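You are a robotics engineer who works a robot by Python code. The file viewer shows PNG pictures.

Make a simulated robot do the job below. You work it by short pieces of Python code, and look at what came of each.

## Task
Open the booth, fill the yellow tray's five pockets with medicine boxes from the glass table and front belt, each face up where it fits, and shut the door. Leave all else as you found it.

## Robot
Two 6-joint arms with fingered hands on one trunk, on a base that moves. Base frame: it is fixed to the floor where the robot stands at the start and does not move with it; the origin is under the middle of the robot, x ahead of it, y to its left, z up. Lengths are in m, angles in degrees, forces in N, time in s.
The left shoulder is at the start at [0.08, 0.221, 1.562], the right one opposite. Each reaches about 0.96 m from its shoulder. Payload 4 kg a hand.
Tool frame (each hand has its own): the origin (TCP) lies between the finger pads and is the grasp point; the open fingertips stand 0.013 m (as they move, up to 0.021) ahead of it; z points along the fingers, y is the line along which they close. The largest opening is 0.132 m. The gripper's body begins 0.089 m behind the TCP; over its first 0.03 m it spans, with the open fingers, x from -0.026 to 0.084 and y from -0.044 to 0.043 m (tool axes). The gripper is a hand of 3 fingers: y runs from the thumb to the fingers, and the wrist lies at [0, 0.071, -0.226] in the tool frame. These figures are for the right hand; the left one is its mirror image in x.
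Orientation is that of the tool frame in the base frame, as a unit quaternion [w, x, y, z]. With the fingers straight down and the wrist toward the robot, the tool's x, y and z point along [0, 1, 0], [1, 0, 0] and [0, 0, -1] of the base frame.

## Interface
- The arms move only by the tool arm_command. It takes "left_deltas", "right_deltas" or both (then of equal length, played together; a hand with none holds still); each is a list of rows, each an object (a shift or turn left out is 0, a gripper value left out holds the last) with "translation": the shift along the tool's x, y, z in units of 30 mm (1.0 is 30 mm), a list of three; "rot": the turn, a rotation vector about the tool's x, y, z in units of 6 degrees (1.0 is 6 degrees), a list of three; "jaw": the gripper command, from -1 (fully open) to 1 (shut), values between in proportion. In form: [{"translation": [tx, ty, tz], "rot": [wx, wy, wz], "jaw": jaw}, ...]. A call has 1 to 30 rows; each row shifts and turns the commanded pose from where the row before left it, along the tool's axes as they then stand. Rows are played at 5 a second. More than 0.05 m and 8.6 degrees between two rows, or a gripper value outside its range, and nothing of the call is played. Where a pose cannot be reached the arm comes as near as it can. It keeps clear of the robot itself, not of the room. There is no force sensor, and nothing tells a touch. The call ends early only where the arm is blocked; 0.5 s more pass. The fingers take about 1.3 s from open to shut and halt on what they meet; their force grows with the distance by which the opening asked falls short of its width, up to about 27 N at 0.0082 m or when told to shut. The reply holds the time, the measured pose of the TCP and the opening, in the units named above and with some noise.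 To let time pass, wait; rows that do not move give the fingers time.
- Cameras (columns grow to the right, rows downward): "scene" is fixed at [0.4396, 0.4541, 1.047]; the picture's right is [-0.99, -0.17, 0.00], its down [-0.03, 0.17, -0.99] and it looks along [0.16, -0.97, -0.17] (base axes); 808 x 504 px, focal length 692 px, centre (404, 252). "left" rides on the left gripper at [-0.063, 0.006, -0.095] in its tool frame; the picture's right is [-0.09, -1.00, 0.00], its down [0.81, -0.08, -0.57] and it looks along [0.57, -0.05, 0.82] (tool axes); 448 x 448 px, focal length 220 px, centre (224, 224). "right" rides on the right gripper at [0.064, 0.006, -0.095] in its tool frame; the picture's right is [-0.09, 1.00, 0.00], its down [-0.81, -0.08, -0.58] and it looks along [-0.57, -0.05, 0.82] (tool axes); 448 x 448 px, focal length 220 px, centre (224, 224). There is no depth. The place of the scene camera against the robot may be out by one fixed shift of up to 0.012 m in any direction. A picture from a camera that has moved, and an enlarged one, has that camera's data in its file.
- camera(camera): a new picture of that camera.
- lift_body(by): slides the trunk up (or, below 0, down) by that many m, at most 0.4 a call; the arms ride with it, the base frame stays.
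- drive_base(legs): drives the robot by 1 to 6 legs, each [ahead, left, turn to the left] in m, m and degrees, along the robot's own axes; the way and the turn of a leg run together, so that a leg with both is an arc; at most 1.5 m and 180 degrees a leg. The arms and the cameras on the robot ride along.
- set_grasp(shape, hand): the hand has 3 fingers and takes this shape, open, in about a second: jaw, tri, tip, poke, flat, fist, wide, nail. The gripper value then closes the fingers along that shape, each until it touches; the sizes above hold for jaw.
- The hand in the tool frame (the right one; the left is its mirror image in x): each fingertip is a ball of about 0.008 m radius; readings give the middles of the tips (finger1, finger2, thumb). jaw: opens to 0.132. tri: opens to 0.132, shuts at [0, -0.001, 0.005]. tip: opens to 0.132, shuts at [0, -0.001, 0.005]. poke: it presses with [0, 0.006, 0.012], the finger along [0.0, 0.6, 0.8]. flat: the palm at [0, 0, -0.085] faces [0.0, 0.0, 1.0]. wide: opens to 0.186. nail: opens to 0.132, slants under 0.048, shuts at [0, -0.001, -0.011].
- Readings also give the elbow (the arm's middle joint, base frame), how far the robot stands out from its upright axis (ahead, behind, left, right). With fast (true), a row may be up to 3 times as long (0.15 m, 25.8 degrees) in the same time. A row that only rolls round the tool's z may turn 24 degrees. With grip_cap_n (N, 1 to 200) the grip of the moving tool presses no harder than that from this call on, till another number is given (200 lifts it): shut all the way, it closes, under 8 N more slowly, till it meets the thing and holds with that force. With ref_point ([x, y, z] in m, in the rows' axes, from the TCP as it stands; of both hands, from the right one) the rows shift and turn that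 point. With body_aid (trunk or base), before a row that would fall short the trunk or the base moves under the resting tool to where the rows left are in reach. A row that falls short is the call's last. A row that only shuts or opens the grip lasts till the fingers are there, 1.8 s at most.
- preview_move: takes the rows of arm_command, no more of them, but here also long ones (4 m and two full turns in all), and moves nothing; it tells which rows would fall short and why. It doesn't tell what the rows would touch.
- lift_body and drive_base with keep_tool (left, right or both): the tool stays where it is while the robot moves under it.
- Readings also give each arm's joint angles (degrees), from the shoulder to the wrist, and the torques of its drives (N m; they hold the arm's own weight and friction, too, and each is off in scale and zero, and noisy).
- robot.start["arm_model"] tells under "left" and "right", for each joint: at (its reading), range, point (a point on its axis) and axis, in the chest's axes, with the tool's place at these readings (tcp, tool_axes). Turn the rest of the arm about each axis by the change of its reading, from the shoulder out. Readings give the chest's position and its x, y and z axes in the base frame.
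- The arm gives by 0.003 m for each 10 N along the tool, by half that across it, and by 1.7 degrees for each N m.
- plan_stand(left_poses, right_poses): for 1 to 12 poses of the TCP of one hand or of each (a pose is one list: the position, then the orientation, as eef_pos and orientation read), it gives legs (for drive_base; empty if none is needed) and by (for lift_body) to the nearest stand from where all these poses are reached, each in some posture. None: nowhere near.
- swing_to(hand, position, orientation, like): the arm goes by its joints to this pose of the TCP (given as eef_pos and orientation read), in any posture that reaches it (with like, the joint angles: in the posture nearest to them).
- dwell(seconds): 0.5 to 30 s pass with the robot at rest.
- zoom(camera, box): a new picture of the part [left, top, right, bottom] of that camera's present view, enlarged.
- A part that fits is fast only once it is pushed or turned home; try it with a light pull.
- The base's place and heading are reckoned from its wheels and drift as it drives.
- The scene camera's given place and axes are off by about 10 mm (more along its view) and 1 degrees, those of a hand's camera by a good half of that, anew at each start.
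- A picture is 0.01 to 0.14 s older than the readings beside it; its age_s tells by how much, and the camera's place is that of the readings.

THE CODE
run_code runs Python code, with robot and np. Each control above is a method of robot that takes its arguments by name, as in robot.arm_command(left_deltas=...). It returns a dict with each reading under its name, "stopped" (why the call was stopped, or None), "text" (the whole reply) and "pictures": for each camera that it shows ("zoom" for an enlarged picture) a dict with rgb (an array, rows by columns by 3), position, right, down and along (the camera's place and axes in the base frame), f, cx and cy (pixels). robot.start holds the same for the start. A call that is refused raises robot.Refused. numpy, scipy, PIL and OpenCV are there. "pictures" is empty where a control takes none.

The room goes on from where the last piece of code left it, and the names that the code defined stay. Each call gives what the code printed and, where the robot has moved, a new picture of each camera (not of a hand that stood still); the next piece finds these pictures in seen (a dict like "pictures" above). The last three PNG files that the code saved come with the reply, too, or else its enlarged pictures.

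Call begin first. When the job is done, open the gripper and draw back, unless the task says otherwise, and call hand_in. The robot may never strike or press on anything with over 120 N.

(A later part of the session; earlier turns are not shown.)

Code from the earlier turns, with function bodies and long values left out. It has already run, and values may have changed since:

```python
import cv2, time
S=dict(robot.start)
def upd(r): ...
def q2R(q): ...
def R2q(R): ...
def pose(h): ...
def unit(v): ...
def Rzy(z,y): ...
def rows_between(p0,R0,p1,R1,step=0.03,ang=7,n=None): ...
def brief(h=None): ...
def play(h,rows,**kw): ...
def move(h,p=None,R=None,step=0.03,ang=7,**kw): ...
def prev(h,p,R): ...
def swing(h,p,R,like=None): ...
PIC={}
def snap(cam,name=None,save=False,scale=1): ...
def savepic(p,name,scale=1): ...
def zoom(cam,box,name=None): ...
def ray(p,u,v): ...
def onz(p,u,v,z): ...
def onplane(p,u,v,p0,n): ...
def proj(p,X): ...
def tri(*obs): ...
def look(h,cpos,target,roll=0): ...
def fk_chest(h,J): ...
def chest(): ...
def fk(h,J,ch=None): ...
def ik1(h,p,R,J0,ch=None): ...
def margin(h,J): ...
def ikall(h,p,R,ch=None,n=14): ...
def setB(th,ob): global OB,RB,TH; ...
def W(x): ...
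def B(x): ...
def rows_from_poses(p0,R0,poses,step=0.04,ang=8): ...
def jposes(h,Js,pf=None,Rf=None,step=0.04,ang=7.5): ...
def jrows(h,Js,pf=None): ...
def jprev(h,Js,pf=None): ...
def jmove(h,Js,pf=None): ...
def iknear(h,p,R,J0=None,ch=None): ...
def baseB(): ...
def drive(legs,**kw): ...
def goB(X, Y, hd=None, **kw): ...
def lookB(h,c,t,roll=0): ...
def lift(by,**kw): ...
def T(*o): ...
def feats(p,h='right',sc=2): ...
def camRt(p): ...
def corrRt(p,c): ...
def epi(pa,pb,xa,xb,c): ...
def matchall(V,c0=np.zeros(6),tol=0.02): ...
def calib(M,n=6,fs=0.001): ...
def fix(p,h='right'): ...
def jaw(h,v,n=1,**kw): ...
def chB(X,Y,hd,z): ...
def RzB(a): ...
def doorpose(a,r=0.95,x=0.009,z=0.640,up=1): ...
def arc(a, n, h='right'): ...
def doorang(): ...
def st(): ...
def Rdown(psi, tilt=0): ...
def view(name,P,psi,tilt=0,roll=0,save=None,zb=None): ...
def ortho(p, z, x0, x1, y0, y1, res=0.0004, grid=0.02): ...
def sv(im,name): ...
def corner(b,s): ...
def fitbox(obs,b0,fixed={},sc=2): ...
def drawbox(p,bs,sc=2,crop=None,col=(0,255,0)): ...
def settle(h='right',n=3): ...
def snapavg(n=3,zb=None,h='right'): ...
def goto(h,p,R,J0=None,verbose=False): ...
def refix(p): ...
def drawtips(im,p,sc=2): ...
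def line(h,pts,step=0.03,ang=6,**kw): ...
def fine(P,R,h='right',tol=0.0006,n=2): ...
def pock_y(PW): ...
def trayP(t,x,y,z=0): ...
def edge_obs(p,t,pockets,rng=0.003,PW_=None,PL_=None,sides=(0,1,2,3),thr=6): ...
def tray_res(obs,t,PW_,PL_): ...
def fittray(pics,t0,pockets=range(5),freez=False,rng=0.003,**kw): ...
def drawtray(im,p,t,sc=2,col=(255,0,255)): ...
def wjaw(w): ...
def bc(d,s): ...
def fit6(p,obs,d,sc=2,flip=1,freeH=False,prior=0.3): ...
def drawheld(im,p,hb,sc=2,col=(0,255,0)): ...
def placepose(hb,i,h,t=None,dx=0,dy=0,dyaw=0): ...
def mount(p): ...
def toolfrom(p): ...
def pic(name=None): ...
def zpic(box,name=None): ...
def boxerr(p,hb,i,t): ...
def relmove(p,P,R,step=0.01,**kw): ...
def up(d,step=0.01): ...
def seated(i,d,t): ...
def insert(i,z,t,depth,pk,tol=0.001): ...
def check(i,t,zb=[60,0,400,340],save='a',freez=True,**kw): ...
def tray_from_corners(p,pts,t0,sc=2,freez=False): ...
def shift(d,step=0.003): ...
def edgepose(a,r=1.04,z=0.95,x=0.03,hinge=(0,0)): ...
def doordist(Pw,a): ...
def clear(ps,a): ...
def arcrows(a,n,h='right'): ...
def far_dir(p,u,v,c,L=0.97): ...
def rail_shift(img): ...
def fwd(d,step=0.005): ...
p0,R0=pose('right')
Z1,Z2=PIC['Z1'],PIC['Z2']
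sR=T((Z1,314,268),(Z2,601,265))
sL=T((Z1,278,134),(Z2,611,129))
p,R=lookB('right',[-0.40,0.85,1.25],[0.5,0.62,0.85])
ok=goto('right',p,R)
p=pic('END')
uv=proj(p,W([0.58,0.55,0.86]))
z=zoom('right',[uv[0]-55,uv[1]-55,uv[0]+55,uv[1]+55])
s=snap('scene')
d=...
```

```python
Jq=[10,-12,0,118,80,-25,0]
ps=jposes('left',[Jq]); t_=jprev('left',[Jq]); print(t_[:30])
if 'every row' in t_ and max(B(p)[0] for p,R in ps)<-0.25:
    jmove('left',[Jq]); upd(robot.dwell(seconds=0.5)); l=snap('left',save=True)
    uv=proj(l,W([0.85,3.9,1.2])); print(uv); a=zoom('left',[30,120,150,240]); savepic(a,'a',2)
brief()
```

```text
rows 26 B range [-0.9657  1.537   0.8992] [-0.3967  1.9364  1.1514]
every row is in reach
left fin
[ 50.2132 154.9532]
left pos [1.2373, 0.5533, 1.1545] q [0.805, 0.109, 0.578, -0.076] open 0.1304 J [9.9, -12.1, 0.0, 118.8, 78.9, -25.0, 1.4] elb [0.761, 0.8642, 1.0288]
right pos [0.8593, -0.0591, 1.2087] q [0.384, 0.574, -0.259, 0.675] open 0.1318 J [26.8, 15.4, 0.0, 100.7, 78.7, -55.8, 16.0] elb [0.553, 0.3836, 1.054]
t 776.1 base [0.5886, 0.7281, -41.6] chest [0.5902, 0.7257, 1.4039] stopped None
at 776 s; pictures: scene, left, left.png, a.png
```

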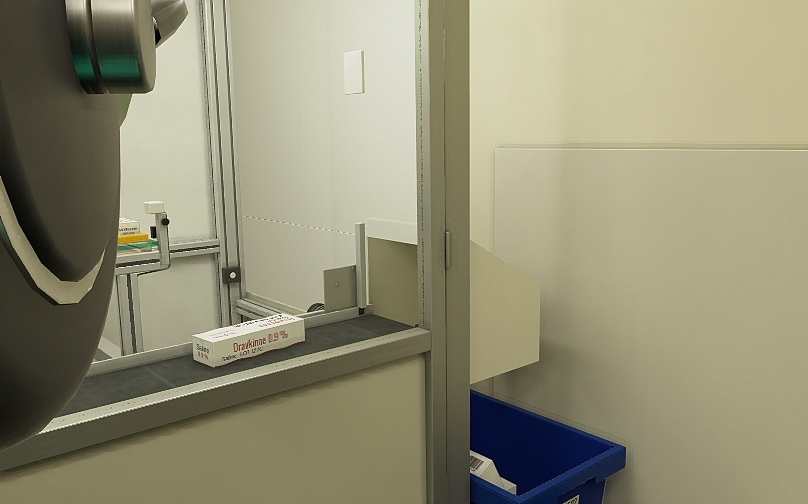

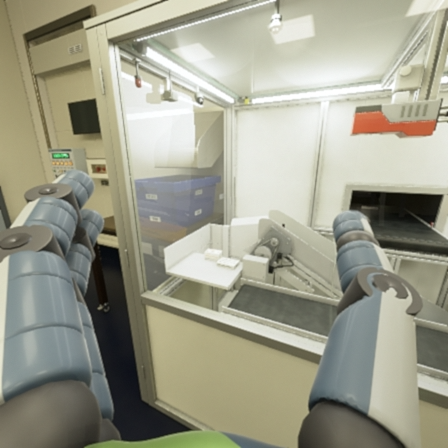

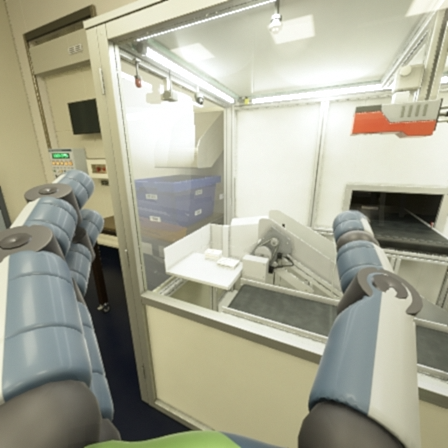

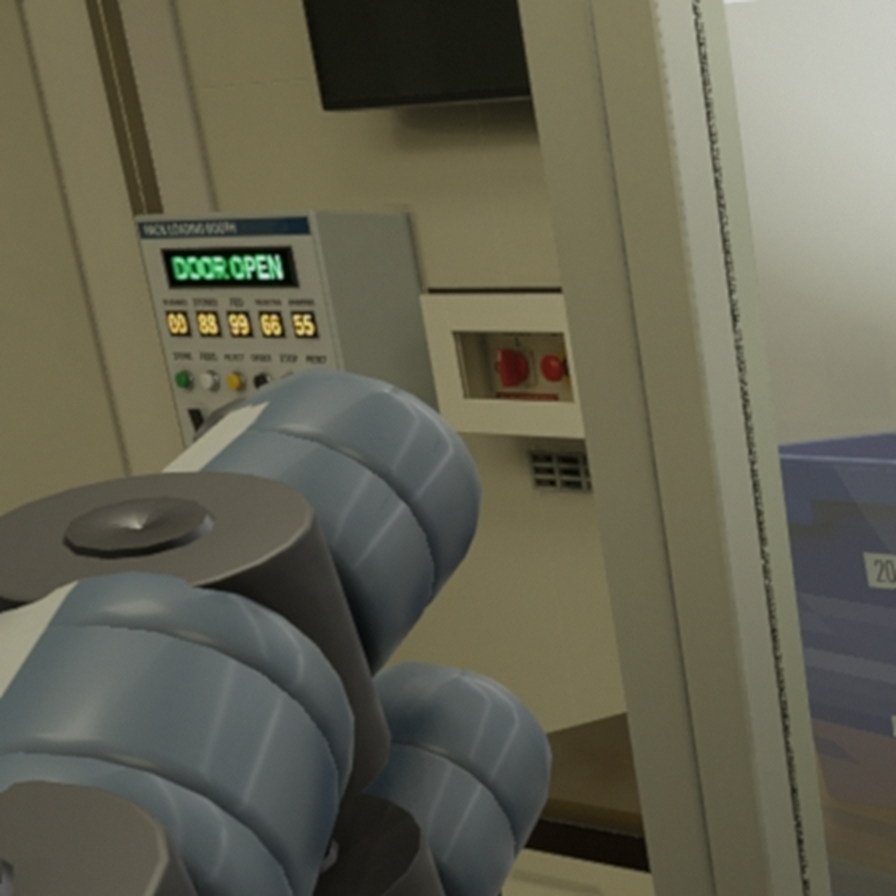

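Request:
hand_in()

```text
Handed in.
```

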